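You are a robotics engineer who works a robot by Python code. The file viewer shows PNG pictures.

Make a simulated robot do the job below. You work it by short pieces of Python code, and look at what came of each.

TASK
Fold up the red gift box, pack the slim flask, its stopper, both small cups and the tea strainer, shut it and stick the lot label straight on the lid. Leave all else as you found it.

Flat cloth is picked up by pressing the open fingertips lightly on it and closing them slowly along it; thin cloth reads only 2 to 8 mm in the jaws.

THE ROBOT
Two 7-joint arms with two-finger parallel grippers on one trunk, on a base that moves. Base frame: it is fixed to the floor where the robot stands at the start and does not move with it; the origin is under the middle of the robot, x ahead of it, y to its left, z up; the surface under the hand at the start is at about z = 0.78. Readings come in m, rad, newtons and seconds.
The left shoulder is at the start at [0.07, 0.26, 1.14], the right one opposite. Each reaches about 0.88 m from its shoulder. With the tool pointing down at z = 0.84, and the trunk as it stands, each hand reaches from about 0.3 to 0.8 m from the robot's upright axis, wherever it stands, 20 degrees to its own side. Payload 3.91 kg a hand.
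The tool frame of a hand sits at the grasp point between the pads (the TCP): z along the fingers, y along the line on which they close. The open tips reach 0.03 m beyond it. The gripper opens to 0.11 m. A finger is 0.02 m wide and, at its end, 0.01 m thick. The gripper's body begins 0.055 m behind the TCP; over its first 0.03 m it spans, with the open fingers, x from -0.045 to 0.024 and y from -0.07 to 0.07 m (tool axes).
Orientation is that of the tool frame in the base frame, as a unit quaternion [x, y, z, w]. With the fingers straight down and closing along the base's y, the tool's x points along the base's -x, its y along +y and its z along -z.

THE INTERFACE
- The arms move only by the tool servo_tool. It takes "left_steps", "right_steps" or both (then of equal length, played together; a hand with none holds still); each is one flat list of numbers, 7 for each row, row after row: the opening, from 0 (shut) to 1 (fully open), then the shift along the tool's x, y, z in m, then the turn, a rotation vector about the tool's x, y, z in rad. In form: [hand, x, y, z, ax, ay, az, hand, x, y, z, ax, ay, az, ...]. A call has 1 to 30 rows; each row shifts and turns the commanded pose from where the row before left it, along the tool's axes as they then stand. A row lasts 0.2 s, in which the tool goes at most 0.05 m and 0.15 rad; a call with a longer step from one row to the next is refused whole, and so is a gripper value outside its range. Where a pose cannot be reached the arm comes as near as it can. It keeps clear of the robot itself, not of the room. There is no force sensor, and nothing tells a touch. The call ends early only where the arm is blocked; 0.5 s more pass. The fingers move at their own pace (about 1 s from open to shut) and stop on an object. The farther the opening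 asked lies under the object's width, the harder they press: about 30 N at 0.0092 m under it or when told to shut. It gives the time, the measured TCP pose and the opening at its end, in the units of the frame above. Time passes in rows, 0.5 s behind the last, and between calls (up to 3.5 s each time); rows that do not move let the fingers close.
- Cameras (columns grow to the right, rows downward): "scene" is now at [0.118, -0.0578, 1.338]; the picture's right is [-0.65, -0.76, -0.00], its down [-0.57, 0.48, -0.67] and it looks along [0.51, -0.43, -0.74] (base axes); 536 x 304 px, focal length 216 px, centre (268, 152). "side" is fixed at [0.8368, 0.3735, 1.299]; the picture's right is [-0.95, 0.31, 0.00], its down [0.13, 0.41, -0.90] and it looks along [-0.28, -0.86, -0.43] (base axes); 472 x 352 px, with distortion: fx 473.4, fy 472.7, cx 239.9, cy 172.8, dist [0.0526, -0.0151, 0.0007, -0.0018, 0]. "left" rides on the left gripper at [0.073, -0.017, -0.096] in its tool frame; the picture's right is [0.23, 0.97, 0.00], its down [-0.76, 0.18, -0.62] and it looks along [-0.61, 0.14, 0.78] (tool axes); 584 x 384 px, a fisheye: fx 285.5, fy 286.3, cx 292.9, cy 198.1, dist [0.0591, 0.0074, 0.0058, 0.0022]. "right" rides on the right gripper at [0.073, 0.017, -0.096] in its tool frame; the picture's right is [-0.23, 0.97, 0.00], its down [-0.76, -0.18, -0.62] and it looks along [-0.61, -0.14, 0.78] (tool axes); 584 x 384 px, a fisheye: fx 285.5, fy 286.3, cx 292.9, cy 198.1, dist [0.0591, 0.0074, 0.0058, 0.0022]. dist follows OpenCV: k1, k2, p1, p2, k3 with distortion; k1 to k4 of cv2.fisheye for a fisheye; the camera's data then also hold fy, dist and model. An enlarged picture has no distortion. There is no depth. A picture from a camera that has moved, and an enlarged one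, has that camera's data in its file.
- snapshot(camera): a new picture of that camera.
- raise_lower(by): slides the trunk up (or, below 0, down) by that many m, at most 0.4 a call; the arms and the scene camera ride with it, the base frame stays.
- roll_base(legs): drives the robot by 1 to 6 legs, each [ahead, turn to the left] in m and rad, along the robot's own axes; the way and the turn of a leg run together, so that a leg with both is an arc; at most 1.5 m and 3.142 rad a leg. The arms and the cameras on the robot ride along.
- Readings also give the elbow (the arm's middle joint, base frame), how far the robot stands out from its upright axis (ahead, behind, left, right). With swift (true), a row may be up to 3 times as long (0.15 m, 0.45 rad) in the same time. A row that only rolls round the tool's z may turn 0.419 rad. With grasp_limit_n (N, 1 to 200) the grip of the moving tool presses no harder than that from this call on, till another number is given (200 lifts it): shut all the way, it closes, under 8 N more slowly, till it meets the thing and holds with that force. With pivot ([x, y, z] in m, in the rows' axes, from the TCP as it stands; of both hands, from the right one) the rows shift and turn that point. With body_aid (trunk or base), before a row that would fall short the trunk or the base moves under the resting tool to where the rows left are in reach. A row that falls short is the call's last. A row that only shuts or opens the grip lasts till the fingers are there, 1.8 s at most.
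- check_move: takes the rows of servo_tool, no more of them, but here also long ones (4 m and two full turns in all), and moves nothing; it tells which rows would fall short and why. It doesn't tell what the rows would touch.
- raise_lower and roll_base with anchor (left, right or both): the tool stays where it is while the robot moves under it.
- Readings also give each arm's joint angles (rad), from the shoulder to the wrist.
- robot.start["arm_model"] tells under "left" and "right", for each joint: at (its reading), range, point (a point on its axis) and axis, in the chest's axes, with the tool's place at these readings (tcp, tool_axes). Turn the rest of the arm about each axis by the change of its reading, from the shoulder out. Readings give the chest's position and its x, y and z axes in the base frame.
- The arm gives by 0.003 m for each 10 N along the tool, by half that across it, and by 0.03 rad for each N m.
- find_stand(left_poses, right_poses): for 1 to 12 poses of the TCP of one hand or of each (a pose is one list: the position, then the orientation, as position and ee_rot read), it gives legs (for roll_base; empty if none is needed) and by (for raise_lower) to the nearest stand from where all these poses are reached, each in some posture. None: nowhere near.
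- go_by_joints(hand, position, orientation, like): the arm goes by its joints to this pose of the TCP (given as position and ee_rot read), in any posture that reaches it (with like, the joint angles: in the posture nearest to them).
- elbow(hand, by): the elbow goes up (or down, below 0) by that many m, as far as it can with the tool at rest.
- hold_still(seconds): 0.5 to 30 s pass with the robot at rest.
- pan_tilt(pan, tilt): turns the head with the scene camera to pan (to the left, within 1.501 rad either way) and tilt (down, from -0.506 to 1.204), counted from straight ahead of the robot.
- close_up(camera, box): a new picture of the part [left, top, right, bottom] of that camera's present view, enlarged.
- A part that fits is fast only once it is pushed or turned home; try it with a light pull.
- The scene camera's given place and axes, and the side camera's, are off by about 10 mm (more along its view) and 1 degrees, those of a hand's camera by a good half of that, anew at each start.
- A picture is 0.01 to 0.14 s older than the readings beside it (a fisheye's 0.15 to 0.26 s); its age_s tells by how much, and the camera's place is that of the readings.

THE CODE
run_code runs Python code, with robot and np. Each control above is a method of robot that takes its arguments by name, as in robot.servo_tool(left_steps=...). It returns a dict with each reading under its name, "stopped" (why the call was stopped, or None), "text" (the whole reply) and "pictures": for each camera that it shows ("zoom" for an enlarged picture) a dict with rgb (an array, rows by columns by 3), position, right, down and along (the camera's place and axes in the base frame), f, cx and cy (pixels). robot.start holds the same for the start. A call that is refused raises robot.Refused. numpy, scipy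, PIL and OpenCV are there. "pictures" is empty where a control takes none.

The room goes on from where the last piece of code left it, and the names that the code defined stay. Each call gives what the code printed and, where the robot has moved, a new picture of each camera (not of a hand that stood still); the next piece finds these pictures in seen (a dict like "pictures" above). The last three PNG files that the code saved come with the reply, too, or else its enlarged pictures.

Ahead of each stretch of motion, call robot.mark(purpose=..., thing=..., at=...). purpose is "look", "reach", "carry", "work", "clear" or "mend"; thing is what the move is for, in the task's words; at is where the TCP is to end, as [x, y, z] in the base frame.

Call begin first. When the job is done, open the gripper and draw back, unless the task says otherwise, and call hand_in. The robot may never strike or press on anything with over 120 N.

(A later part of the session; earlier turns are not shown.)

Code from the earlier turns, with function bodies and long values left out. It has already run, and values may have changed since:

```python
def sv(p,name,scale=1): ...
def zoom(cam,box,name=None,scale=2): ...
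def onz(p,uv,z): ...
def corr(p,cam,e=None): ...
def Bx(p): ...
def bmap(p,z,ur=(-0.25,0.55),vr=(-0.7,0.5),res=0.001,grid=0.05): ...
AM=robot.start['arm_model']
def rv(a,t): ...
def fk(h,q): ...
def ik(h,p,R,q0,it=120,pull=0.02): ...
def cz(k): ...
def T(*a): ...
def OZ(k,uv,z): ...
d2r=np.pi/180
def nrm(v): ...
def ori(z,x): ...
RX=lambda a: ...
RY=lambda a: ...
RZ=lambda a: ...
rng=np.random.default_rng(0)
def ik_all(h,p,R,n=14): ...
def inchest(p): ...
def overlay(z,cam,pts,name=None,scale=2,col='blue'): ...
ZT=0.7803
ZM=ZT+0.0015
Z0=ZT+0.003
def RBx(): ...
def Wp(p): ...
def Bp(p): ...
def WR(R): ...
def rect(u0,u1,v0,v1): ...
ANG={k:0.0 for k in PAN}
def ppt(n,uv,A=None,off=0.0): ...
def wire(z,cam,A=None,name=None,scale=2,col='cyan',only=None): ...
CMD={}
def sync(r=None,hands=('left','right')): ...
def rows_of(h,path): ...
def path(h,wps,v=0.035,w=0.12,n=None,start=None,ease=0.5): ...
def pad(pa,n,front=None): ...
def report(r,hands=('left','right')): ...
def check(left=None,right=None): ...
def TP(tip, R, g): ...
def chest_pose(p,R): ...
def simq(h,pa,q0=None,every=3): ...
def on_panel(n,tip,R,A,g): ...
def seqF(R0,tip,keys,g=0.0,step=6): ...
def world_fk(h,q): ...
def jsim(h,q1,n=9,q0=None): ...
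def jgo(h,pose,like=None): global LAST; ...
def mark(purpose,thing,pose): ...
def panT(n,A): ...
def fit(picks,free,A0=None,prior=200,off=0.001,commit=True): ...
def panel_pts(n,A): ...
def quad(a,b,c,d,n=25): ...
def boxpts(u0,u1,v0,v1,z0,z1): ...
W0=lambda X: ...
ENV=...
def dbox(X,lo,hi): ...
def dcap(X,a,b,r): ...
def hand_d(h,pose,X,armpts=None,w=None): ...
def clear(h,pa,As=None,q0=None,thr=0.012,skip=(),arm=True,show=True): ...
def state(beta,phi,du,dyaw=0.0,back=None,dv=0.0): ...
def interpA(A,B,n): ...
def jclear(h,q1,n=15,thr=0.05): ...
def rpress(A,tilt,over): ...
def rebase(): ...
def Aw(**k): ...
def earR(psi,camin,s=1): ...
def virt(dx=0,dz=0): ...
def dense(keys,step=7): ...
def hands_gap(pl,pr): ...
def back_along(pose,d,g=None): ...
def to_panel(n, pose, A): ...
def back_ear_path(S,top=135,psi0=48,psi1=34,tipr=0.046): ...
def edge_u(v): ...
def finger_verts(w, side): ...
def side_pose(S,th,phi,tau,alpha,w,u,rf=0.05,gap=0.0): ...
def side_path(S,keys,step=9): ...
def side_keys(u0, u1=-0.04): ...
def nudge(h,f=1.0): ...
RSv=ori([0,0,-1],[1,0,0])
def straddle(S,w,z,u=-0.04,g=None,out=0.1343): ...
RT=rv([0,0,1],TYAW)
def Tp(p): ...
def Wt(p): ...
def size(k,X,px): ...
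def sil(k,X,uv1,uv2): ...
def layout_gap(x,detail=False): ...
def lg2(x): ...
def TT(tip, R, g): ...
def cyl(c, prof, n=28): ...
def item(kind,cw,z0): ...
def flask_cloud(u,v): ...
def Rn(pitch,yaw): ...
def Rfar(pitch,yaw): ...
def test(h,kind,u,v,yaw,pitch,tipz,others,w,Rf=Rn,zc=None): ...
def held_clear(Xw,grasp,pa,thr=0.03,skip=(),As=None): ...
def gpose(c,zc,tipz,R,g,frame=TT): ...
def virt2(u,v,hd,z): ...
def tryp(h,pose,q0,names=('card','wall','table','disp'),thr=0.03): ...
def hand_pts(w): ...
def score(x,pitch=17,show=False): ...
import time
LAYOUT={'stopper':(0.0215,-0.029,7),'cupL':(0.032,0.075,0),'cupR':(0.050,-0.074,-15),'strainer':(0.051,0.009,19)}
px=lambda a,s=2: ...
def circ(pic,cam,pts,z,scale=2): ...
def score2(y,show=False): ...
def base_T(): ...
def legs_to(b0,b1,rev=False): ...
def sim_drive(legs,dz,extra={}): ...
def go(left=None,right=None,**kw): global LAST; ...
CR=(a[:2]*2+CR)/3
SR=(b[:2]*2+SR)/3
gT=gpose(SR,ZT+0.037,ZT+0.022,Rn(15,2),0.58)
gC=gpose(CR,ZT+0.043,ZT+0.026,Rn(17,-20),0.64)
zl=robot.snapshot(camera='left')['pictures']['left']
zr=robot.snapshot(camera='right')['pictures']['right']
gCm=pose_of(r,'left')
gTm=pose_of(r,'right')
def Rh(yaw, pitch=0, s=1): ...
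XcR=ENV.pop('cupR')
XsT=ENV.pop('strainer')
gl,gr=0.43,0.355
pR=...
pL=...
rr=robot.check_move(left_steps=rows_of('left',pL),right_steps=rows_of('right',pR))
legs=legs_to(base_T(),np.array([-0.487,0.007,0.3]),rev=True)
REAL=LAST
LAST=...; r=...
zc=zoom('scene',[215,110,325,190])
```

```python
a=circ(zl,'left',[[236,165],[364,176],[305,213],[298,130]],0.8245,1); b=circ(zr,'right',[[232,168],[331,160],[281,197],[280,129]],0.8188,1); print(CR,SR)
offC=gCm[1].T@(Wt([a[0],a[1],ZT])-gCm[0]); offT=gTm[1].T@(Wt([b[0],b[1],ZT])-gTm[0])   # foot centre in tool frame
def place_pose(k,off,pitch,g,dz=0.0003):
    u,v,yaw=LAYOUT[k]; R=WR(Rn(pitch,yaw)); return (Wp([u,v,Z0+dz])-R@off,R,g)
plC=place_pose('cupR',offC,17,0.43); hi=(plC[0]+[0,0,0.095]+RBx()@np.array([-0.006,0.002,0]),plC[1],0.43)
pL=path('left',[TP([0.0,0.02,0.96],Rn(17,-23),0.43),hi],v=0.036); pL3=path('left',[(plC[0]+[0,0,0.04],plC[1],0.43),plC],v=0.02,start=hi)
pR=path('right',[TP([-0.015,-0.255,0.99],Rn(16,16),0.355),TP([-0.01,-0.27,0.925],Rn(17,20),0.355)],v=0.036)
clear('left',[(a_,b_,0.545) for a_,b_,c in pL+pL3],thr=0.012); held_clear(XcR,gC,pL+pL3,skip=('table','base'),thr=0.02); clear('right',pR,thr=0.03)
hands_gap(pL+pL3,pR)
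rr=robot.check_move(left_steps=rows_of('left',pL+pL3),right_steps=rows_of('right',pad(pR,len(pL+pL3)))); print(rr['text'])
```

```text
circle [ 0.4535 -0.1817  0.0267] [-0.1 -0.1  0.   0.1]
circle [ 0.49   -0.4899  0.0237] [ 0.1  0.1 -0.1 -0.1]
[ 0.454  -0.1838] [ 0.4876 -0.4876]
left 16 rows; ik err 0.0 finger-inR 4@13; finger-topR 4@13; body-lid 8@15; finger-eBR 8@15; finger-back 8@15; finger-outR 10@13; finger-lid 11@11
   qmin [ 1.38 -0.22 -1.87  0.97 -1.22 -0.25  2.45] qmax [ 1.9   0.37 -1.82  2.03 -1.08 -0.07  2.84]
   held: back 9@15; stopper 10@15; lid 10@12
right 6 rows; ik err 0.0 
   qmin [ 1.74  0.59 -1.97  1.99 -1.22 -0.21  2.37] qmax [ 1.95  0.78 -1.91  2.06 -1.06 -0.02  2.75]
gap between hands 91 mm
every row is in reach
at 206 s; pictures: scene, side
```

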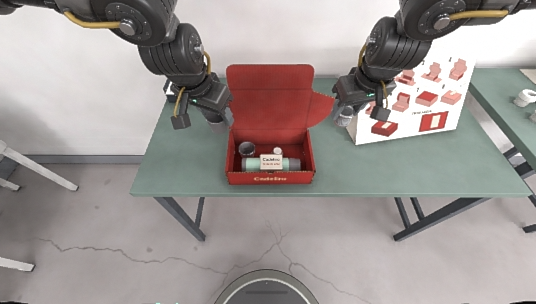

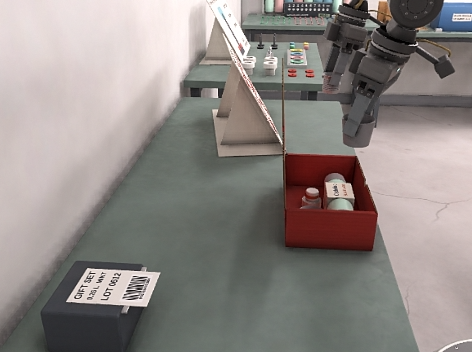

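```python
print(offC.round(4),offT.round(4)); offC[1]=0; offT[1]=0
plC=place_pose('cupR',offC,17,0.43); hi=(plC[0]+[0,0,0.095]+RBx()@np.array([-0.006,0.002,0]),plC[1],0.43)
pL=path('left',[TP([0.0,0.02,0.96],Rn(17,-23),0.43),hi],v=0.036); pL3=path('left',[(plC[0]+[0,0,0.04],plC[1],0.43),plC],v=0.02,start=hi)
clear('left',[(a_,b_,0.545) for a_,b_,c in pL+pL3],thr=0.012)
mark('carry','small cup',plC)
r=go(left=pL+pL3,right=pR)
zl=robot.snapshot(camera='left')['pictures']['left']; sv(zl,'/tmp/a.png',2)
zoom('scene',[215,110,325,190],'/tmp/b.png');
```

```text
[0.0137 0.0017 0.0524] [ 0.0068 -0.0012  0.0512]
left 16 rows; ik err 0.0 finger-inR 6@13; finger-topR 6@13; body-lid 7@15; finger-back 8@15; finger-eBR 9@15; finger-lid 10@11; finger-outR 12@13
   qmin [ 1.38 -0.22 -1.87  0.98 -1.22 -0.25  2.45] qmax [ 1.9   0.37 -1.82  2.03 -1.08 -0.07  2.84]
left tip [ 0.0567 -0.077   0.8099] err mm [ 3.4 -0.4  0.9] deg [ 0.1 -0.2  0.1] w 0.0544 q [ 1.4  -0.23 -1.92  0.97 -1.05 -0.21  2.48] elb [-0.11  0.16  1.17]
right tip [-0.0097 -0.2692  0.9242] err mm [ 0.3  0.6 -0.8] deg [ 0.3  0.1 -0. ] w 0.0447 q [ 1.75  0.78 -2.    1.99 -1.03 -0.22  2.37] elb [-0.19 -0.5   1.29]
at 209 s; pictures: scene, right, left, side, a.png, b.png
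```

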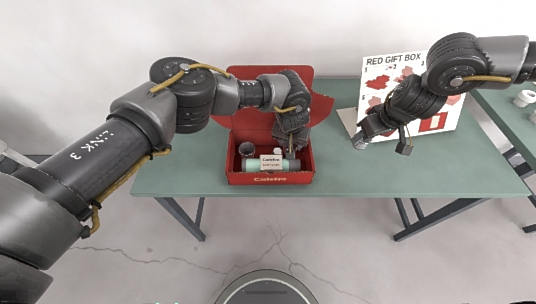

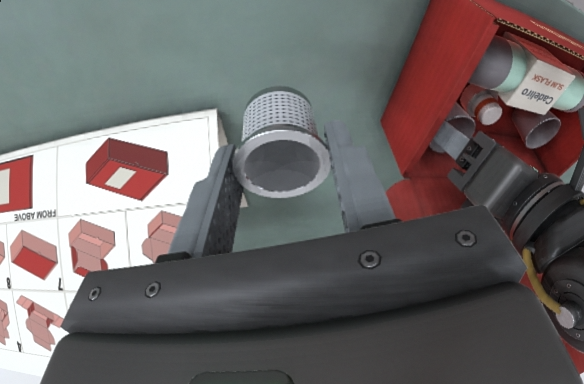

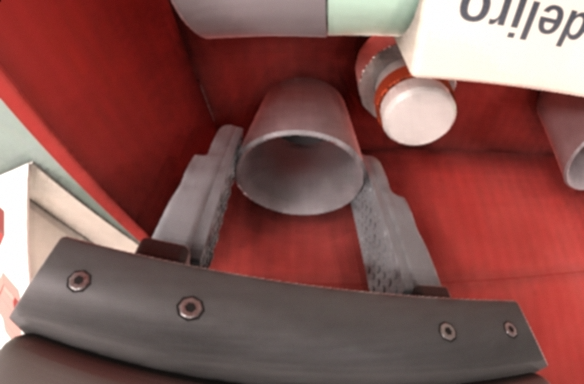

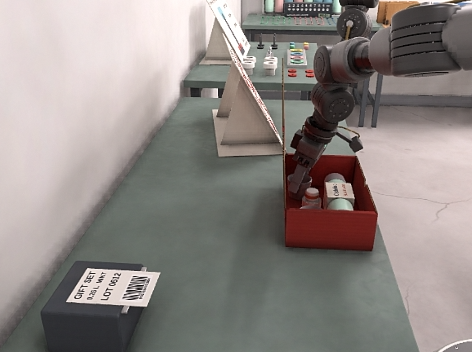

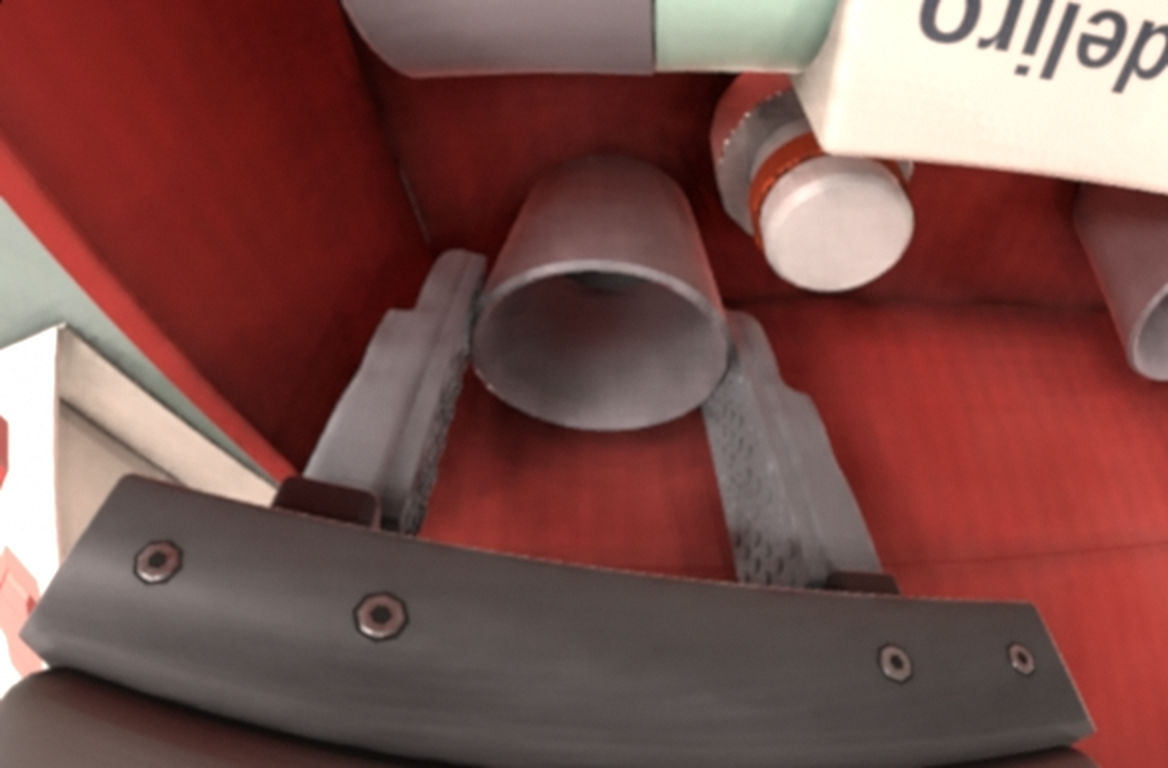

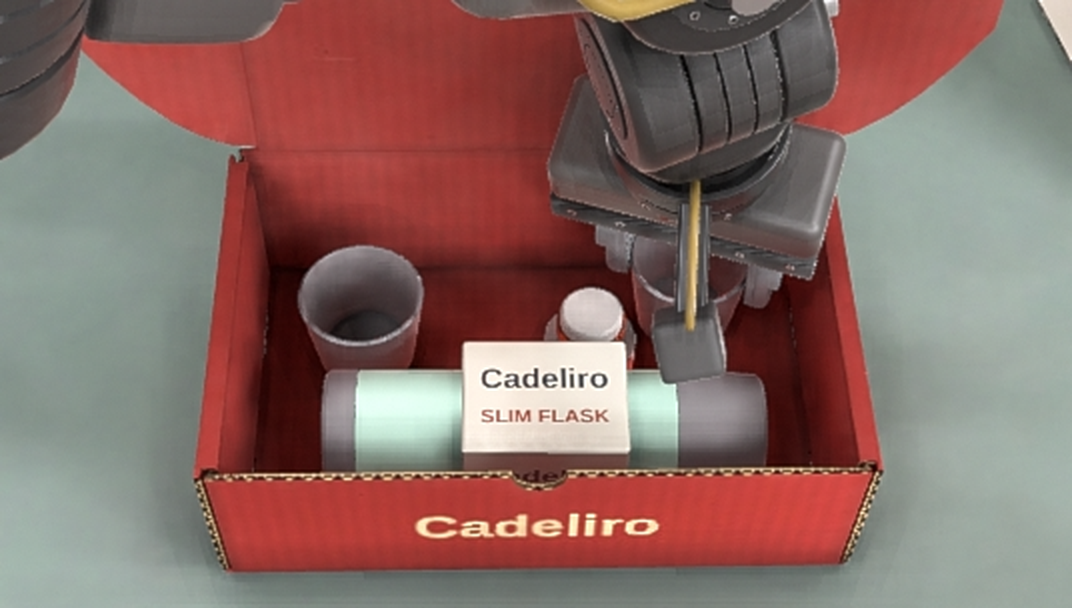

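```python
ENV['cupR']=item('cup',Wp([0.050,-0.075,0]),Z0)
ANG['tuck']=3.0; ANG['front']=92
XH=0.1645
def wing_grip(side,A,s=0.112,l=0.048,tilt=15,g=0.0,back=0.0):
    sg=1 if side=='L' else -1
    z=np.array([-np.cos(tilt*d2r),-sg*np.sin(tilt*d2r),0]); R=ori(z,[0,sg,0])
    return on_panel('w'+side,np.array([XH+s,sg*(0.1225+l),ZM])-back*z,R,A,g)
def lidA(e,w,t=None):  # lid elevation e above shut
    A=Aw(lid=180-ANG['back']-e,wL=w,wR=w); 
    if t is not None: A['tuck']=t
    return A
e0=180-ANG['back']-ANG['lid']; print('e0',e0)
keysA=[lidA(e0,0),lidA(e0-4,45),lidA(e0-12,85),lidA(74,93),lidA(55,93),lidA(35,93)]
As=dense(keysA,step=6); print(len(As))
REAL=LAST
try:
  for (u,z) in ((-0.479,1.24),(-0.479,1.36),(-0.57,1.24),(-0.57,1.12)):
    LAST=virt2(u,0.007,0.2,z); print('--',u,z)
    for tilt in (5,20):
        pa=[wing_grip('L',A,tilt=tilt) for A in As]
        q=ik('left',*chest_pose(pa[0][0],pa[0][1]),[1.8,0.3,-1.95,1.6,-1.1,0,1.3])[0]
        out=[]
        for i,ps in enumerate(pa):
            q,e,er,_=ik('left',*chest_pose(ps[0],ps[1]),q,it=25,pull=0.01)
            if i in (0,14,17,20,23,len(pa)-1): out.append('%s%s'%(q.round(1),'' if e<0.002 and er<0.01 else ' FAIL %.3f'%e))
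        print(tilt,*out,sep='\n   ')
finally: LAST=REAL
```

```text
e0 95.70764421968929
25
-- -0.479 1.24
5
   [ 1.8  0.2 -2.1  1.1 -1.2  0.6  1. ]
   [ 1.8  0.3 -1.9  1.7 -1.3 -0.   2.9]
   [ 1.5  0.4 -1.6  1.9 -1.5 -0.5  3. ] FAIL 0.031
   [ 1.3  0.5 -1.5  2.  -1.5 -1.   3. ] FAIL 0.043
   [ 0.5  0.3 -0.8  2.2 -1.1 -1.7  2. ]
   [ 0.7  0.4 -1.1  2.2 -1.2 -1.8  2.4]
20
   [ 1.7  0.4 -1.9  1.2 -1.1  0.5  1. ]
   [ 1.6  0.4 -1.6  1.9 -1.5 -0.4  3. ] FAIL 0.005
   [ 1.3  0.4 -1.5  2.  -1.5 -0.9  3. ] FAIL 0.043
   [ 0.4  0.2 -0.5  2.2 -1.2 -1.8  1.8]
   [ 0.8  0.4 -1.4  2.1 -1.2 -2.   2.7]
   [ 1.   0.3 -1.9  2.1 -0.9 -2.   2.8]
-- -0.479 1.36
5
   [ 1.6  0.1 -2.   0.9 -1.2  0.4  0.9]
   [ 1.5  0.3 -1.8  1.6 -1.3 -0.3  2.8]
   [ 1.2  0.3 -1.5  1.8 -1.5 -0.8  3. ] FAIL 0.005
   [ 1.   0.3 -1.5  1.9 -1.5 -1.2  3. ] FAIL 0.006
   [ 1.1  0.3 -2.   1.9 -0.8 -1.5  2.8]
   [ 1.2  0.2 -2.2  1.8 -0.6 -1.6  2.9]
20
   [ 1.5  0.3 -1.8  1.  -1.1  0.4  0.9]
   [ 1.4  0.3 -1.7  1.8 -1.3 -0.7  2.9]
   [ 1.1  0.3 -1.5  1.8 -1.5 -1.2  3. ] FAIL 0.010
   [ 1.   0.4 -1.7  1.9 -1.  -1.6  2.8]
   [ 1.2  0.1 -2.3  1.8 -0.6 -1.8  3. ]
   [ 1.2  0.1 -2.5  1.7 -0.4 -1.8  3. ]
-- -0.57 1.24
5
   [ 1.7 -0.1 -2.6  0.5 -1.   1.1  1. ] FAIL 0.030
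   [ 1.7  0.2 -1.9  1.2 -1.3  0.1  2.6]
   [ 1.7  0.3 -1.8  1.6 -1.3 -0.4  3. ]
   [ 1.4  0.3 -1.5  1.8 -1.5 -0.9  3. ] FAIL 0.005
   [ 1.1  0.3 -1.5  1.9 -1.5 -1.4  3. ] FAIL 0.002
   [ 1.2  0.4 -1.6  1.9 -1.1 -1.5  2.8]
20
   [ 1.7  0.  -2.5  0.5 -0.7  1.2  1.1]
   [ 1.7  0.3 -1.7  1.5 -1.3 -0.3  2.7]
   [ 1.4  0.3 -1.5  1.7 -1.5 -0.8  3. ] FAIL 0.003
   [ 1.2  0.3 -1.5  1.8 -1.5 -1.3  3. ] FAIL 0.008
   [ 1.3  0.3 -2.   1.9 -0.8 -1.6  2.8]
   [ 1.4  0.2 -2.2  1.9 -0.7 -1.7  2.9]
-- -0.57 1.12
5
   [ 1.9 -0.1 -2.6  0.6 -1.1  1.3  0.9] FAIL 0.044
   [ 2.   0.1 -2.   1.2 -1.3  0.4  2.6]
   [ 1.9  0.3 -1.8  1.6 -1.3 -0.1  3. ]
   [ 1.7  0.4 -1.6  1.8 -1.5 -0.5  3. ] FAIL 0.022
   [ 1.4  0.4 -1.5  2.  -1.5 -1.1  3. ] FAIL 0.032
   [ 1.3  0.4 -1.5  2.  -1.5 -1.2  3. ] FAIL 0.030
20
   [ 1.9 -0.  -2.6  0.4 -1.   1.4  0.9] FAIL 0.010
   [ 2.   0.3 -1.8  1.5 -1.3 -0.1  2.8]
   [ 1.8  0.3 -1.6  1.8 -1.5 -0.5  3. ] FAIL 0.016
   [ 1.5  0.4 -1.5  1.9 -1.5 -1.   3. ] FAIL 0.033
   [ 0.8  0.3 -0.9  2.1 -1.2 -1.7  2.1]
   [ 1.   0.4 -1.2  2.1 -1.2 -1.8  2.5]
at 209 s; pictures: none, as the robot has not moved
```

```python
def wing_grip(side,A,s=0.112,l=0.049,tilt=22,g=0.0,back=0.0):
    sg=1 if side=='L' else -1
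    z=np.array([-np.cos(tilt*d2r),-sg*np.sin(tilt*d2r),0]); R=ori(z,[0,-sg,0])
    return on_panel('w'+side,np.array([XH+s,sg*(0.1225+l),ZM])-back*z,R,A,g)
def tuck_grip(A,d=0.040,ov=0.02,beta=0,g=0.0,back=0.0,off=0.0):
    z=np.array([-np.sin(beta*d2r),np.cos(beta*d2r),0]); R=ori(z,[-1,0,0])
    return on_panel('tuck',np.array([0.322+d,-0.119+ov,ZM+off])-back*z,R,A,g)
keysA=[lidA(e0,0),lidA(e0-3,50),lidA(e0-6,88),lidA(83,95),lidA(55,95),lidA(35,95)]
As=dense(keysA,step=6); print(len(As))
def trace(h,pa,q0,idx):
    q=ik(h,*chest_pose(pa[0][0],pa[0][1]),q0)[0]; out=[]; worst=0
    for i,ps in enumerate(pa):
        q,e,er,_=ik(h,*chest_pose(ps[0],ps[1]),q,it=25,pull=0.01); worst=max(worst,e)
        if i in idx or i==len(pa)-1: out.append('%d %s elb %s%s'%(i,q.round(1),Tp(world_fk(h,q)[2][3]).round(2),'' if e<0.002 and er<0.01 else ' FAIL %.3f'%e))
    print('   '+'\n   '.join(out),'worst %.3f'%worst); return q
ENVs=dict(ENV)
for tilt in (18,25):
    pa=[wing_grip('L',A,tilt=tilt) for A in As]; print('tilt',tilt)
    q=trace('left',pa,[1.8,0.3,-1.95,1.6,-1.1,0,-2.0],(0,8,15,19,22))
    clear('left',pa,As,q0=ik('left',*chest_pose(pa[0][0],pa[0][1]),[1.8,0.3,-1.95,1.6,-1.1,0,-2.0])[0],thr=0.02,skip=[('finger','wL')])
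At=dense([lidA(35,90,3),lidA(35,90,60),lidA(32,90,100),lidA(27,90,103),lidA(20,90,101)],step=6)
for beta in (0,-12):
    pa=[tuck_grip(A,beta=beta) for A in At]; print('beta',beta)
    q0=[1.3,0.6,-1.7,1.8,-0.3,0.8,-1.8]
    q=trace('right',pa,q0,(0,6,12,17))
    clear('right',pa,At,q0=ik('right',*chest_pose(pa[0][0],pa[0][1]),q0)[0],thr=0.02,skip=[('finger','tuck')])
```

```text
27
tilt 18
   0 [ 1.8  0.4 -2.   1.2 -1.1  0.5 -2.1] elb [-0.05  0.38  1.3 ]
   8 [ 1.7  0.5 -1.8  1.7 -1.1  0.  -1. ] elb [-0.06  0.42  1.3 ]
   15 [ 1.8  0.3 -1.9  1.8 -1.2 -0.1 -0.1] elb [-0.05  0.35  1.33]
   19 [ 1.8  0.1 -2.1  2.1 -1.3 -0.6  0.5] elb [-0.04  0.29  1.33]
   22 [ 1.8 -0.4 -2.6  2.2 -1.5 -0.9  1.4] elb [-0.06  0.12  1.3 ]
   26 [ 1.7 -0.4 -2.6  2.  -1.5 -0.9  1.3] elb [-0.07  0.11  1.27] FAIL 0.063 worst 0.063
left 27 rows; ik err 0.063 finger-inL 11@26; finger-topL 11@26; finger-outL 12@26; fore-tuck 20@26
   qmin [ 1.7  -0.4  -2.57  1.22 -1.47 -0.87 -2.08] qmax [ 1.81  0.49 -1.79  2.2  -1.09  0.53  1.38]
tilt 25
   0 [ 1.7  0.5 -1.9  1.3 -1.   0.5 -2.1] elb [-0.06  0.41  1.29]
   8 [ 1.7  0.6 -1.7  1.8 -1.1 -0.1 -1. ] elb [-0.07  0.44  1.28]
   15 [ 1.8  0.3 -1.9  1.9 -1.2 -0.3  0. ] elb [-0.04  0.35  1.32]
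   19 [ 1.9  0.  -2.2  2.1 -1.3 -0.7  0.7] elb [-0.04  0.25  1.33]
   22 [ 1.8 -0.4 -2.6  2.1 -1.5 -0.8  1.4] elb [-0.07  0.11  1.3 ] FAIL 0.018
   26 [ 1.7 -0.4 -2.6  1.9 -1.5 -0.9  1.2] elb [-0.07  0.11  1.26] FAIL 0.082 worst 0.082
left 27 rows; ik err 0.082 fore-tuck 6@26; finger-inL 11@26; finger-topL 11@26; finger-outL 12@26
   qmin [ 1.67 -0.4  -2.57  1.25 -1.47 -0.9  -2.09] qmax [ 1.83  0.59 -1.73  2.19 -1.03  0.53  1.37]
beta 0
   0 [ 0.8  0.9 -1.2  1.8 -0.3  0.7 -0.3] elb [-0.22 -0.53  1.07]
   6 [ 0.8  0.9 -1.3  1.7 -0.2  0.7 -0.9] elb [-0.22 -0.52  1.07]
   12 [ 0.8  0.8 -1.5  1.6 -0.1  0.8 -1.5] elb [-0.2  -0.51  1.06]
   17 [ 0.9  0.8 -1.6  1.5 -0.   0.9 -2. ] elb [-0.19 -0.5   1.06]
   19 [ 0.9  0.8 -1.6  1.5  0.   0.9 -2.1] elb [-0.19 -0.49  1.05] worst 0.000
right 20 rows; ik err 0.0 finger-wR -2@17; finger-outR -1@19; finger-inR -1@19; finger-topR -1@19; finger-front 7@19; finger-eFR 8@19
   qmin [ 0.78  0.77 -1.62  1.48 -0.29  0.72 -2.13] qmax [ 0.88  0.89 -1.24  1.77  0.04  0.88 -0.26]
beta -12
   0 [ 0.8  0.8 -1.2  1.6 -0.5  1.  -0.4] elb [-0.19 -0.5   1.06]
   6 [ 1.   0.8 -1.4  1.6 -0.4  1.  -1. ] elb [-0.17 -0.5   1.08]
   12 [ 1.   0.8 -1.6  1.6 -0.3  0.8 -1.5] elb [-0.17 -0.51  1.1 ]
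   17 [ 1.   0.8 -1.6  1.6 -0.2  0.7 -2.1] elb [-0.17 -0.51  1.1 ]
   19 [ 1.   0.8 -1.7  1.6 -0.2  0.7 -2.2] elb [-0.17 -0.5   1.09] worst 0.000
right 20 rows; ik err 0.0 finger-wR -2@17; finger-inR 5@19; finger-topR 5@19; finger-outR 6@19; finger-front 7@19; finger-eFR 14@19; finger-lid 19@17
   qmin [ 0.84  0.79 -1.71  1.56 -0.46  0.71 -2.16] qmax [ 1.06  0.82 -1.25  1.61 -0.13  1.   -0.38]
at 209 s; pictures: none, as the robot has not moved
```

```python
def swivels(h,pose,n=24):
    p,R=chest_pose(pose[0],pose[1]); rg=np.array(AM[h]['range']); out=[]
    for k in range(n):
        q0=np.array([rng.uniform(0,2),rng.uniform(-0.2,1),rng.uniform(-2.4,-0.2),rng.uniform(1.2,2.2),rng.uniform(-1.2,1.0),rng.uniform(-1.6,0.5),rng.uniform(-2,2)])
        q,e,er,pts=ik(h,p,R,q0,it=40,pull=0.0)
        if e<0.001 and er<0.01: out.append(q)
    return out
REAL=LAST; t=time.time()
try:
  for (u,z) in ((-0.479,1.24),(-0.479,1.40),(-0.56,1.24)):
    LAST=virt2(u,0.007,0.2,z); print('--',u,z)
    for e in (75,55,45,35):
        Q=swivels('left',wing_grip('L',lidA(e,95),s=0.116,tilt=10),n=16)
        Q=sorted(Q,key=lambda q:q[2]); print(e,len(Q),[tuple(np.round(q[[1,2,4,5,6]],1).tolist()) for q in Q[::max(1,len(Q)//5)]])
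finally: LAST=REAL
print(time.time()-t)
```

```text
-- -0.479 1.24
75 9 [(0.1, -2.2, -1.0, -0.2, 0.3), (0.1, -2.2, -1.0, -0.3, 0.3), (0.2, -2.2, -1.0, -0.3, 0.3), (0.2, -2.0, -1.2, -0.3, 0.2), (0.2, -1.9, -1.3, -0.3, 0.2), (0.3, -1.8, -1.4, -0.4, 0.2), (0.3, -1.8, -1.4, -0.4, 0.2), (0.3, -1.8, -1.5, -0.4, 0.2), (0.3, -1.7, -1.5, -0.4, 0.2)]
55 13 [(-0.3, -2.6, -1.0, -0.8, 1.0), (-0.2, -2.4, -1.2, -0.8, 0.9), (-0.1, -2.3, -1.3, -0.8, 0.9), (-0.1, -2.3, -1.4, -0.8, 0.9), (0.5, -1.5, 0.6, -1.8, -2.1), (0.3, -0.8, -0.2, -1.8, -2.0), (-0.3, -0.0, -1.4, -1.9, -1.8)]
45 8 [(0.2, -2.5, 1.0, -1.8, -1.5), (0.4, -2.1, 0.5, -1.8, -1.5), (0.5, -1.9, 0.2, -1.7, -1.4), (0.5, -1.3, -0.4, -1.7, -1.3), (0.4, -1.1, -0.6, -1.8, -1.3), (0.4, -1.0, -0.8, -1.8, -1.3), (0.4, -0.9, -0.9, -1.8, -1.2), (0.1, -0.5, -1.4, -1.8, -1.2)]
35 14 [(0.2, -2.5, 0.3, -1.8, -0.9), (0.2, -2.5, 0.3, -1.8, -0.9), (0.3, -2.2, -0.1, -1.8, -0.8), (0.3, -2.1, -0.2, -1.8, -0.7), (0.4, -1.9, -0.5, -1.8, -0.7), (0.4, -1.9, -0.5, -1.8, -0.7), (0.4, -1.7, -0.8, -1.8, -0.6)]
-- -0.479 1.4
75 14 [(0.0, -2.5, -0.7, -0.5, 0.2), (0.2, -2.2, -1.0, -0.5, 0.1), (0.3, -1.9, -1.2, -0.7, -0.0), (0.3, -1.5, -1.4, -0.8, -0.2), (0.3, -1.5, -1.5, -0.9, -0.2), (0.1, -0.6, 0.2, -1.7, -2.6), (-0.1, -0.1, -1.2, -1.7, -1.7)]
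55 16 [(0.2, -2.0, -1.2, -1.3, 0.2), (0.4, -1.7, 0.6, -1.4, -1.9), (0.5, -1.7, 0.2, -1.4, -1.6), (0.4, -1.6, -1.0, -1.4, -0.5), (0.4, -1.6, -0.8, -1.4, -0.6), (-0.2, -0.5, 0.9, -0.9, 2.7)]
45 15 [(0.2, -2.5, 1.0, -1.5, -1.5), (0.2, -2.5, 1.5, -1.5, -2.1), (0.3, -2.2, -0.3, -1.5, -0.5), (0.2, -2.2, -0.7, -1.5, -0.2), (0.1, -2.1, -1.4, -1.5, 0.5)]
35 15 [(0.1, -2.6, -0.1, -1.6, -0.4), (0.1, -2.2, -1.4, -1.7, 0.6), (0.3, -1.8, 1.5, -0.9, -2.6), (0.3, -1.7, 1.4, -0.8, -2.6), (-0.2, -0.4, 0.5, -0.3, 3.0)]
-- -0.56 1.24
75 13 [(0.2, -2.1, -1.0, -0.2, -0.0), (0.2, -2.1, -1.1, -0.2, -0.0), (0.2, -1.8, -1.3, -0.3, -0.1), (0.3, -1.7, -1.4, -0.4, -0.2), (0.3, -1.6, -1.4, -0.4, -0.2), (0.3, -1.6, -1.5, -0.4, -0.2), (-0.1, -0.3, -0.2, -2.0, -2.5)]
55 14 [(-0.1, -2.6, -0.8, -0.7, 0.5), (-0.0, -2.5, -0.9, -0.7, 0.5), (0.1, -2.1, -1.2, -0.8, 0.3), (0.2, -2.0, -1.3, -0.8, 0.3), (0.2, -1.8, -1.4, -0.9, 0.2), (0.3, -1.8, -1.5, -0.9, 0.2), (0.3, -1.1, 0.6, -1.7, -2.6)]
45 16 [(-0.2, -2.6, -1.1, -0.9, 0.8), (-0.1, -2.4, -1.3, -1.0, 0.7), (0.1, -2.1, -1.5, -1.1, 0.6), (0.5, -1.5, 0.4, -1.5, -1.9), (0.4, -1.2, -0.4, -1.5, -1.4), (0.4, -1.0, -0.9, -1.6, -1.1)]
35 12 [(0.3, -2.3, 0.3, -1.6, -1.1), (0.4, -2.1, -0.2, -1.6, -0.8), (0.4, -2.0, -0.3, -1.6, -0.8), (0.4, -1.9, -0.6, -1.6, -0.6), (0.4, -1.8, -0.9, -1.6, -0.4), (0.1, -0.9, 1.2, -0.9, 2.9)]
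10.025243997573853
at 209 s; pictures: none, as the robot has not moved
```

```python
def shift(pa,du,dz): return [(p+RT@np.array([du,0,0])+[0,0,-dz],R,g) for p,R,g in pa]
def chk(h,pa):
    r=robot.check_move(**{h+'_steps':rows_of(h,pa)}); return r['text']
lead=[TP([0.03,-0.07,0.92],Rn(17,-25),0.5),TP([-0.02,0.05,1.0],Rn(10,-70),0.5),TP([-0.02,0.15,1.02],RZ(45)@RSv,0.5),TP([-0.02,0.17,1.04],RZ(-20)@RSv,0.5),TP([0.0,0.17,1.05],RZ(-85)@RSv,0.5)]
for tilt in (10,0):
  for du,dz in ((0,0),(0,0.08),(0,0.16),(0.06,0),(0.06,0.08),(0.1,0),(0.1,0.06)):
    Ak=[lidA(90,0),lidA(90,30),lidA(90,60),lidA(89,88)]+[lidA(e,95) for e in np.linspace(84,35,20)]
    pa=lead+shift([wing_grip('L',A,s=0.116,tilt=tilt) for A in Ak],du,dz)
    print(tilt,du,dz,chk('left',pa)[:200])
```

```text
10 0 0 left hand would fall short: row 25, 26, 27, 28, 29 (row 25: joint 3, 5 at its end (1 is at the shoulder); short by 0.008 m and 0.052 rad; another posture of the arm reaches the last pose; with body_ai
10 0 0.08 left hand would fall short: row 24, 25, 26, 27, 28, 29 (row 24: joint 3, 5 at its end (1 is at the shoulder); short by 0.005 m and 0.035 rad; another posture of the arm reaches the last pose; with bod
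10 0 0.16 every row is in reach
10 0.06 0 left hand would fall short: row 27, 28, 29 (row 27: joint 3, 5 at its end (1 is at the shoulder); short by 0.004 m and 0.017 rad; another posture of the arm reaches the last pose; with body_aid the ro
10 0.06 0.08 every row is in reach
10 0.1 0 every row is in reach
10 0.1 0.06 every row is in reach
0 0 0 left hand would fall short: row 28, 29 (row 28: joint 3, 5 at its end (1 is at the shoulder); short by 0.006 m and 0.035 rad; another posture of the arm reaches the last pose; with body_aid the robot 
0 0 0.08 left hand would fall short: row 28, 29 (row 28: joint 3, 5 at its end (1 is at the shoulder); short by 0.007 m and 0.052 rad; another posture of the arm reaches the last pose; with body_aid the robot 
0 0 0.16 every row is in reach
0 0.06 0 every row is in reach
0 0.06 0.08 every row is in reach
0 0.1 0 left hand would fall short: row 6, 7 (row 6: joint 3 at its end (1 is at the shoulder); short by 0.019 m and 0.0 rad; another posture of the arm reaches the last pose; with body_aid the robot looks fo
0 0.1 0.06 left hand would fall short: row 6, 7 (row 6: joint 3 at its end (1 is at the shoulder); short by 0.021 m and 0.017 rad; another posture of the arm reaches the last pose; with body_aid the robot looks
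at 209 s; pictures: scene, side
```

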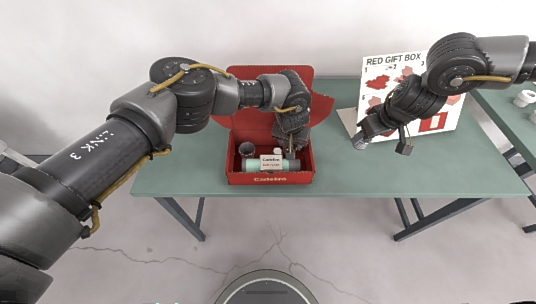

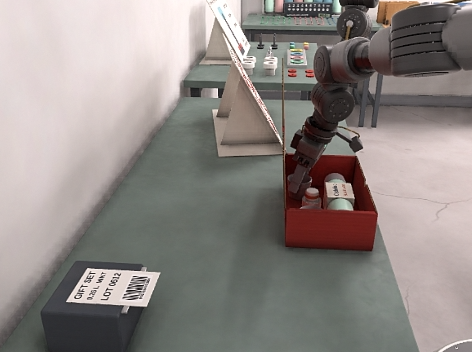

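```python
REAL=LAST
try:
  for (u,z) in ((-0.58,1.24),(-0.57,1.30),(-0.54,1.24),(-0.60,1.20)):
    LAST=virt2(u,0.007,0.2,z); print('--',u,z)
    Ak=dense([lidA(90,0),lidA(90,50),lidA(89,88),lidA(83,95),lidA(42,95)],step=6)
    pa=[wing_grip('L',A,s=0.116,tilt=10) for A in Ak]
    trace('left',[wing_grip('L',Ak[0],s=0.116,tilt=10,back=0.04)]+pa,[1.8,0.3,-1.95,1.2,-1.1,0.5,-2.0],(0,1,17,20,22,24))
finally: LAST=REAL
print(len(Ak))
```

```text
-- -0.58 1.24
   0 [ 1.8 -0.  -2.5  0.6 -0.9  1.  -2.2] elb [-0.14  0.24  1.31]
   1 [ 1.7 -0.  -2.5  0.5 -0.9  1.  -2.2] elb [-0.14  0.24  1.28]
   17 [ 1.8  0.1 -1.9  1.2 -1.2  0.1 -0.5] elb [-0.14  0.29  1.3 ]
   20 [ 1.7  0.2 -1.9  1.6 -1.2 -0.3 -0.1] elb [-0.14  0.32  1.3 ]
   22 [ 1.7  0.2 -2.   1.8 -1.2 -0.7  0.1] elb [-0.14  0.32  1.27]
   24 [ 1.6  0.2 -2.1  1.9 -1.3 -1.   0.3] elb [-0.14  0.3   1.24]
   25 [ 1.6  0.1 -2.1  1.9 -1.4 -1.2  0.5] elb [-0.14  0.28  1.22] worst 0.000
-- -0.57 1.3
   0 [ 1.7  0.  -2.4  0.6 -1.   0.8 -2.3] elb [-0.13  0.26  1.33]
   1 [ 1.6 -0.  -2.4  0.5 -1.   0.8 -2.2] elb [-0.13  0.25  1.3 ]
   17 [ 1.6  0.2 -1.9  1.2 -1.2 -0.1 -0.5] elb [-0.13  0.3   1.31]
   20 [ 1.6  0.2 -1.9  1.6 -1.2 -0.5 -0.2] elb [-0.13  0.33  1.3 ]
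   22 [ 1.5  0.2 -2.   1.7 -1.1 -0.8 -0. ] elb [-0.13  0.33  1.27]
   24 [ 1.4  0.2 -2.   1.8 -1.1 -1.2  0.1] elb [-0.14  0.32  1.23]
   25 [ 1.3  0.2 -2.   1.8 -1.1 -1.3  0.1] elb [-0.14  0.32  1.2 ] worst 0.000
-- -0.54 1.24
   0 [ 1.9  0.2 -2.2  0.9 -1.1  0.7 -2.2] elb [-0.11  0.3   1.33]
   1 [ 1.8  0.2 -2.1  0.9 -1.1  0.6 -2.2] elb [-0.1   0.3   1.31]
   17 [ 1.8  0.2 -1.9  1.4 -1.2  0.  -0.3] elb [-0.11  0.31  1.32]
   20 [ 1.8  0.2 -2.   1.8 -1.2 -0.4  0.1] elb [-0.11  0.33  1.31]
   22 [ 1.8  0.2 -2.1  1.9 -1.2 -0.7  0.3] elb [-0.1   0.31  1.29]
   24 [ 1.7  0.  -2.3  2.  -1.4 -1.   0.7] elb [-0.1   0.25  1.27]
   25 [ 1.7 -0.2 -2.5  2.  -1.5 -1.   1.1] elb [-0.11  0.18  1.26] worst 0.000
-- -0.6 1.2
   0 [ 1.8 -0.1 -2.6  0.4 -1.1  1.2 -2.3] elb [-0.16  0.22  1.26] FAIL 0.023
   1 [ 1.8 -0.  -2.6  0.6 -0.8  1.1 -2. ] elb [-0.16  0.24  1.27] FAIL 0.016
   17 [ 1.8  0.1 -1.9  1.  -1.3  0.2 -0.5] elb [-0.17  0.27  1.29]
   20 [ 1.8  0.2 -1.9  1.5 -1.2 -0.2 -0.2] elb [-0.17  0.32  1.28]
   22 [ 1.8  0.2 -2.   1.8 -1.2 -0.6  0. ] elb [-0.17  0.33  1.27]
   24 [ 1.7  0.2 -2.1  1.9 -1.2 -0.9  0.2] elb [-0.16  0.31  1.24]
   25 [ 1.7  0.1 -2.1  1.9 -1.3 -1.1  0.4] elb [-0.16  0.29  1.21] worst 0.023
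25
at 209 s; pictures: none, as the robot has not moved
```

```python
WS,WT=0.116,10
A90=lidA(91,0)
preL=wing_grip('L',A90,s=WS,tilt=WT,g=0.25,back=0.05); preR=wing_grip('R',A90,s=WS,tilt=WT,g=0.25,back=0.05)
print(Bp(preL[0]+0.03*preL[1][:,2]))
c=CMD['left']; pL=[(c[0]+[0,0,-0.001],c[1],0.545)]*3
pL+=path('left',[(c[0]+[0,0,0.035]+RBx()@np.array([-0.006,0.002,0]),c[1],0.545),(c[0]+[0,0,0.08]+RBx()@np.array([-0.025,0.012,0]),c[1],0.545),TP([-0.02,0.10,0.94],Rn(10,-60),0.45),TP([-0.035,0.22,0.99],RZ(60)@RSv,0.3),TP([-0.025,0.24,1.02],RZ(0)@RSv,0.25),TP([0.03,0.22,1.035],RZ(-55)@RSv@RY(0),0.25),preL],v=0.045,w=0.145,start=pL[-1])
plT=place_pose('strainer',offT,17,0.355,dz=0.0008); hi=(plT[0]+[0,0,0.09]+RBx()@np.array([-0.006,-0.002,0]),plT[1],0.355)
pR=path('right',[TP([0.01,-0.12,0.915],Rn(17,20),0.355),hi],v=0.04); pR+=path('right',[(plT[0]+[0,0,0.04],plT[1],0.355),plT],v=0.02,start=hi)
pR=[tuple(CMD['right'])]*7+pR
print(len(pL),len(pR)); clear('left',pL,thr=0.03); clear('right',[(a_,b_,0.465) for a_,b_,c_ in pR],thr=0.012); held_clear(XsT,gT,pR,skip=('table','base'),thr=0.02); hands_gap(pL,pR)
n=len(pR); print(robot.check_move(left_steps=rows_of('left',pL[:n]),right_steps=rows_of('right',pR))['text'])
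```

```text
[0.0892 0.1802 1.028 ]
41 24
left 41 rows; ik err 0.0 finger-cupR 2@0; finger-inR 7@0; finger-topR 7@3; body-lid 7@0; finger-back 8@0; finger-eBR 10@0; finger-outR 12@0; finger-stopper 13@0; body-inR 18@0; body-topR 18@0; finger-lid 19@3; body-outR 21@0; finger-base 22@0; finger-table 25@0; finger-eFR 28@0
   qmin [ 1.37 -0.22 -2.18  0.97 -1.29 -0.3  -2.04] qmax [ 2.06  0.52 -1.7   1.92 -1.03  0.59  2.6 ]
right 24 rows; ik err 0.0 finger-cupL 4@23; finger-stopper 6@23; body-lid 10@23; finger-back 11@23
   qmin [ 1.38  0.02 -1.99  1.26 -1.16 -0.33  2.36] qmax [ 1.75  0.79 -1.83  1.99 -1.05 -0.22  2.65]
   held: stopper 2@22; back 15@23; lid 16@20; cupL 18@22
gap between hands 93 mm
every row is in reach
at 209 s; pictures: scene, side
```

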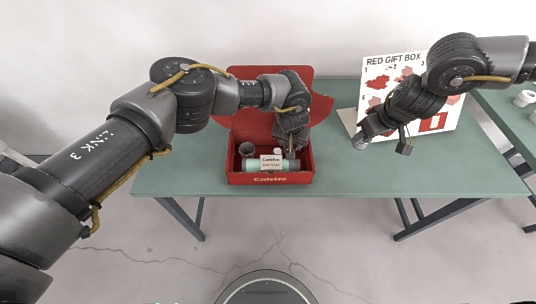

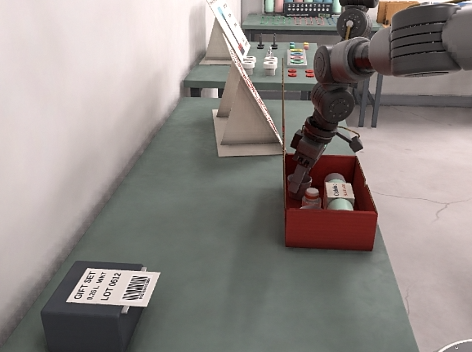

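```python
LAYOUT['strainer']=(0.0535,0.0105,20)
plT=place_pose('strainer',offT,17,0.355,dz=0.0008); hi=(plT[0]+[0,0,0.09]+RBx()@np.array([-0.006,-0.002,0]),plT[1],0.355)
pR=path('right',[TP([0.01,-0.12,0.915],Rn(17,20),0.355),hi],v=0.04); pR+=path('right',[(plT[0]+[0,0,0.04],plT[1],0.355),plT],v=0.02,start=hi)
pR=[tuple(CMD['right'])]*7+pR; n=len(pR)
clear('right',[(a_,b_,0.465) for a_,b_,c_ in pR],thr=0.012)
mark('carry','tea strainer',plT)
r=go(left=pL[:n],right=pR)
zr=robot.snapshot(camera='right')['pictures']['right']; sv(zr,'/tmp/a.png',2)
zoom('scene',[215,110,325,190],'/tmp/b.png');
```

```text
right 24 rows; ik err 0.0 finger-cupL 5@23; body-lid 7@23; finger-back 8@23; finger-stopper 10@23; finger-lid 10@19
   qmin [ 1.38  0.01 -1.99  1.25 -1.16 -0.32  2.36] qmax [ 1.75  0.79 -1.83  1.99 -1.05 -0.21  2.65]
left tip [-0.0295  0.234   1.0077] err mm [ 1.9  0.8 -0. ] deg [-0.1 -0.  -0. ] w 0.0443 q [ 1.98  0.53 -2.01  1.91 -1.24  0.26  0.29] elb [-0.14  0.44  1.37]
right tip [0.0557 0.0126 0.8065] err mm [1.9 1.9 0.2] deg [ 0.3  0.1 -0. ] w 0.0447 q [ 1.47 -0.02 -2.    1.28 -0.96 -0.22  2.51] elb [-0.1  -0.22  1.19]
at 215 s; pictures: scene, right, left, side, a.png, b.png
```

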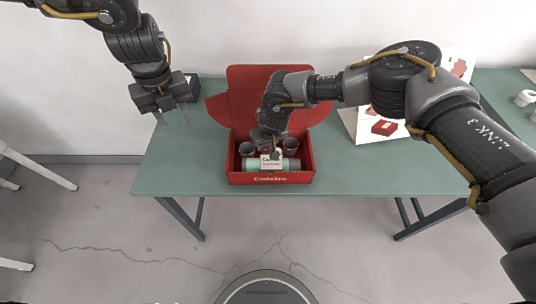

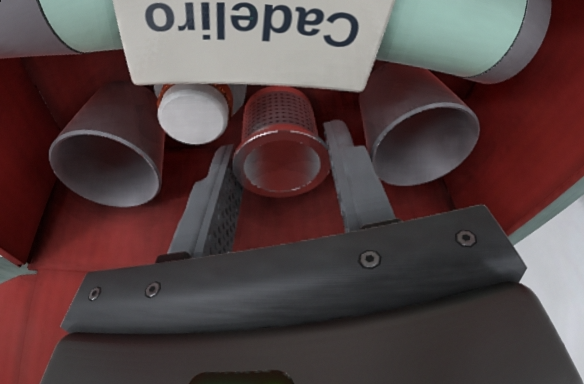

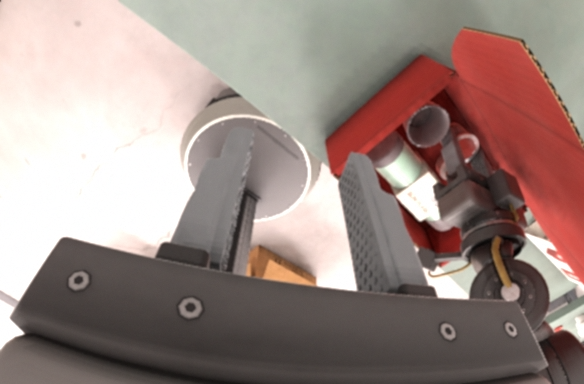

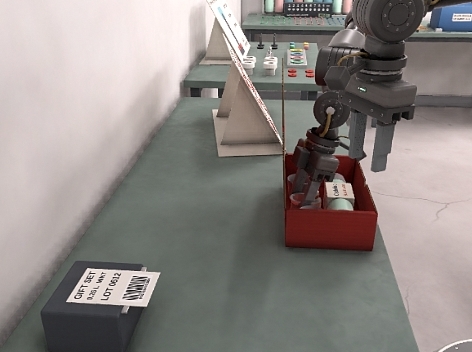

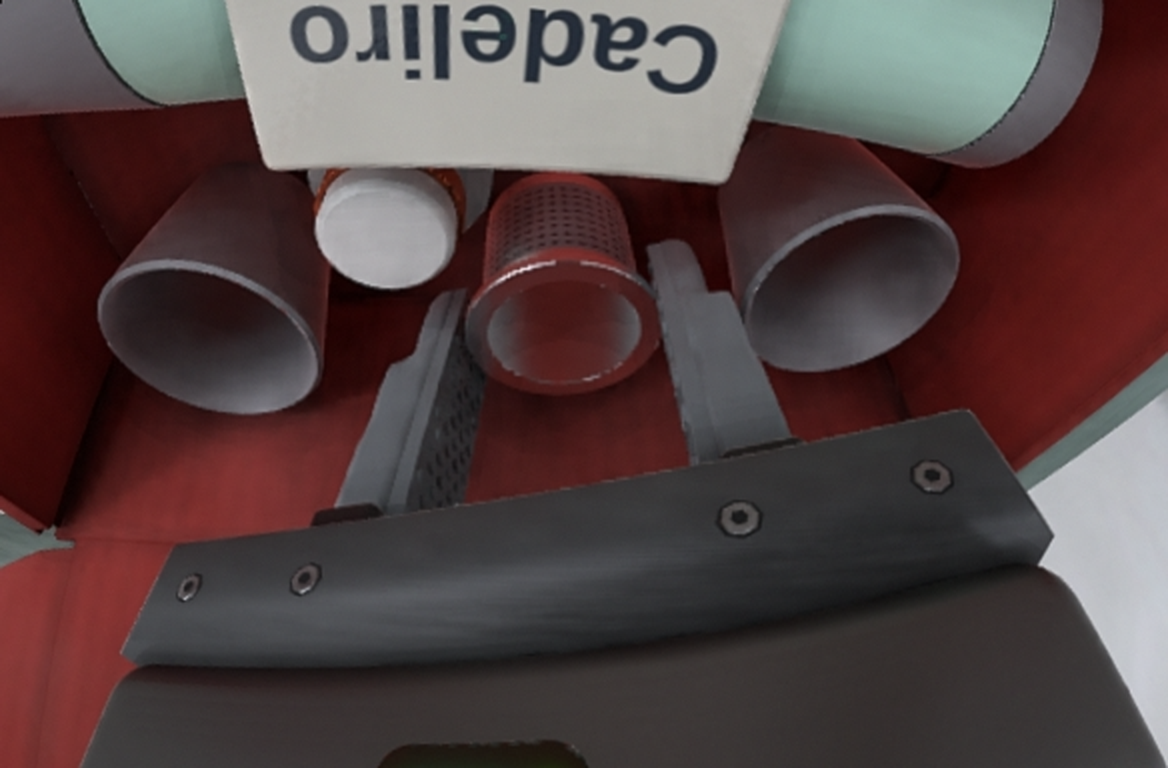

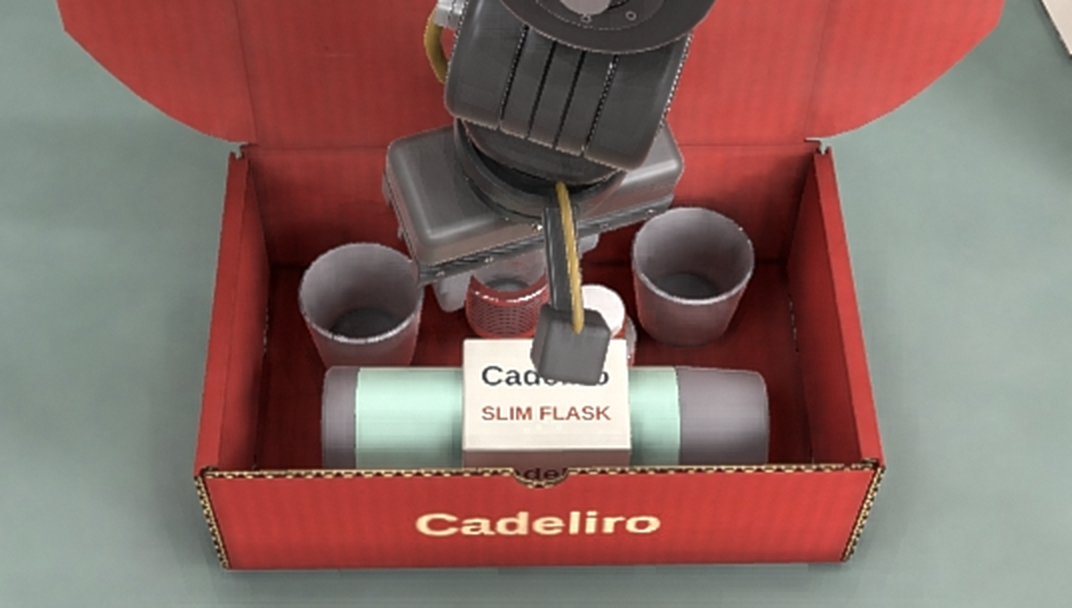

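```python
ENV['strainer']=item('strainer',Wp([0.055,0.012,0]),Z0)
c=CMD['right']; pR=[(c[0]+[0,0,-0.0008],c[1],0.465)]*3
pR+=path('right',[(c[0]+[0,0,0.035]+RBx()@np.array([-0.006,-0.002,0]),c[1],0.465),(c[0]+[0,0,0.08]+RBx()@np.array([-0.025,-0.012,0]),c[1],0.465),TP([-0.02,-0.11,0.94],Rn(10,62),0.42),TP([-0.035,-0.21,0.99],RZ(-60)@RSv,0.3),TP([-0.025,-0.22,1.02],RZ(0)@RSv,0.25),TP([0.03,-0.21,1.035],RZ(55)@RSv,0.25),preR],v=0.045,w=0.145,start=pR[-1])
pL2=pL[n:]
clear('right',pR,thr=0.03); clear('left',pL2,thr=0.04); hands_gap(pL2,pR); print(len(pR),len(pL2))
check(left=pL2,right=pR);
```

```text
right 41 rows; ik err 0.0 finger-strainer 2@0; finger-cupL 4@0; body-lid 7@0; finger-back 8@0; finger-stopper 9@0; finger-cupR 14@0; finger-lid 19@3; finger-base 19@0; finger-table 22@0; finger-flask 28@0
   qmin [ 1.44 -0.01 -2.21  1.27 -1.21 -0.26 -2.11] qmax [ 2.07  0.51 -1.8   1.89 -0.98  0.63  2.6 ]
left 17 rows; ik err 0.0 finger-wL 30@16
   qmin [ 1.98  0.3  -2.18  1.31 -1.23  0.28 -2.05] qmax [ 2.07  0.53 -2.03  1.91 -1.03  0.6   0.16]
gap between hands 140 mm
41 17
every row is in reach
at 215 s; pictures: scene, side
```

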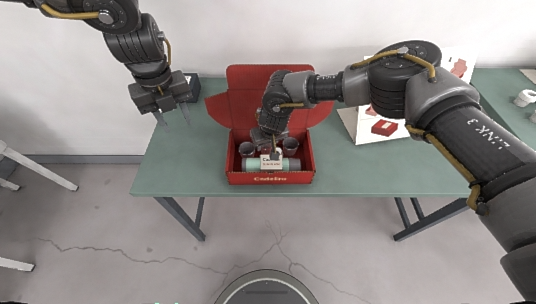

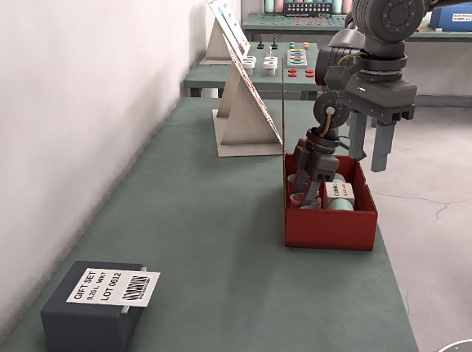

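```python
zb=zoom('left',[170,80,330,290],'/tmp/b.png',1)
print([Tp(x).round(2) for x in onz(corr(seen['left'] if 'left' in seen else zl,'left'),[[250,247],[250,268],[312,276]],0.0)]) if 'left' in seen else None
mark('reach','lid of the gift box',preR)
r=go(left=pL2,right=pR)
zc=zoom('scene',[190,50,350,200]); wire(zc,'scene',name='/tmp/a.png',only=['lid','tuck','wL','wR','front','back'])
zs=zoom('side',[240,0,400,260]); wire(zs,'side',name='/tmp/c.png',only=['lid','tuck','wL','wR','front','back'],scale=2);
```

```text
[array([-1.03, -0.39,  0.  ]), array([-1.2 , -0.52,  0.  ]), array([-0.98, -0.87,  0.  ])]
left tip [0.0898 0.1795 1.0281] err mm [ 0.6 -0.8  0.2] deg [ 0.2 -0.   0.4] w 0.0277 q [ 2.01  0.28 -2.27  1.33 -0.94  0.64 -1.99] elb [-0.12  0.35  1.38]
right tip [ 0.0896 -0.1802  1.0278] err mm [ 0.4  0.  -0.2] deg [-0.   0.  -0.2] w 0.0271 q [ 2.    0.29 -2.25  1.29 -0.98  0.65 -2.09] elb [-0.13 -0.34  1.38]
at 224 s; pictures: scene, right, left, side, b.png, a.png, c.png
```

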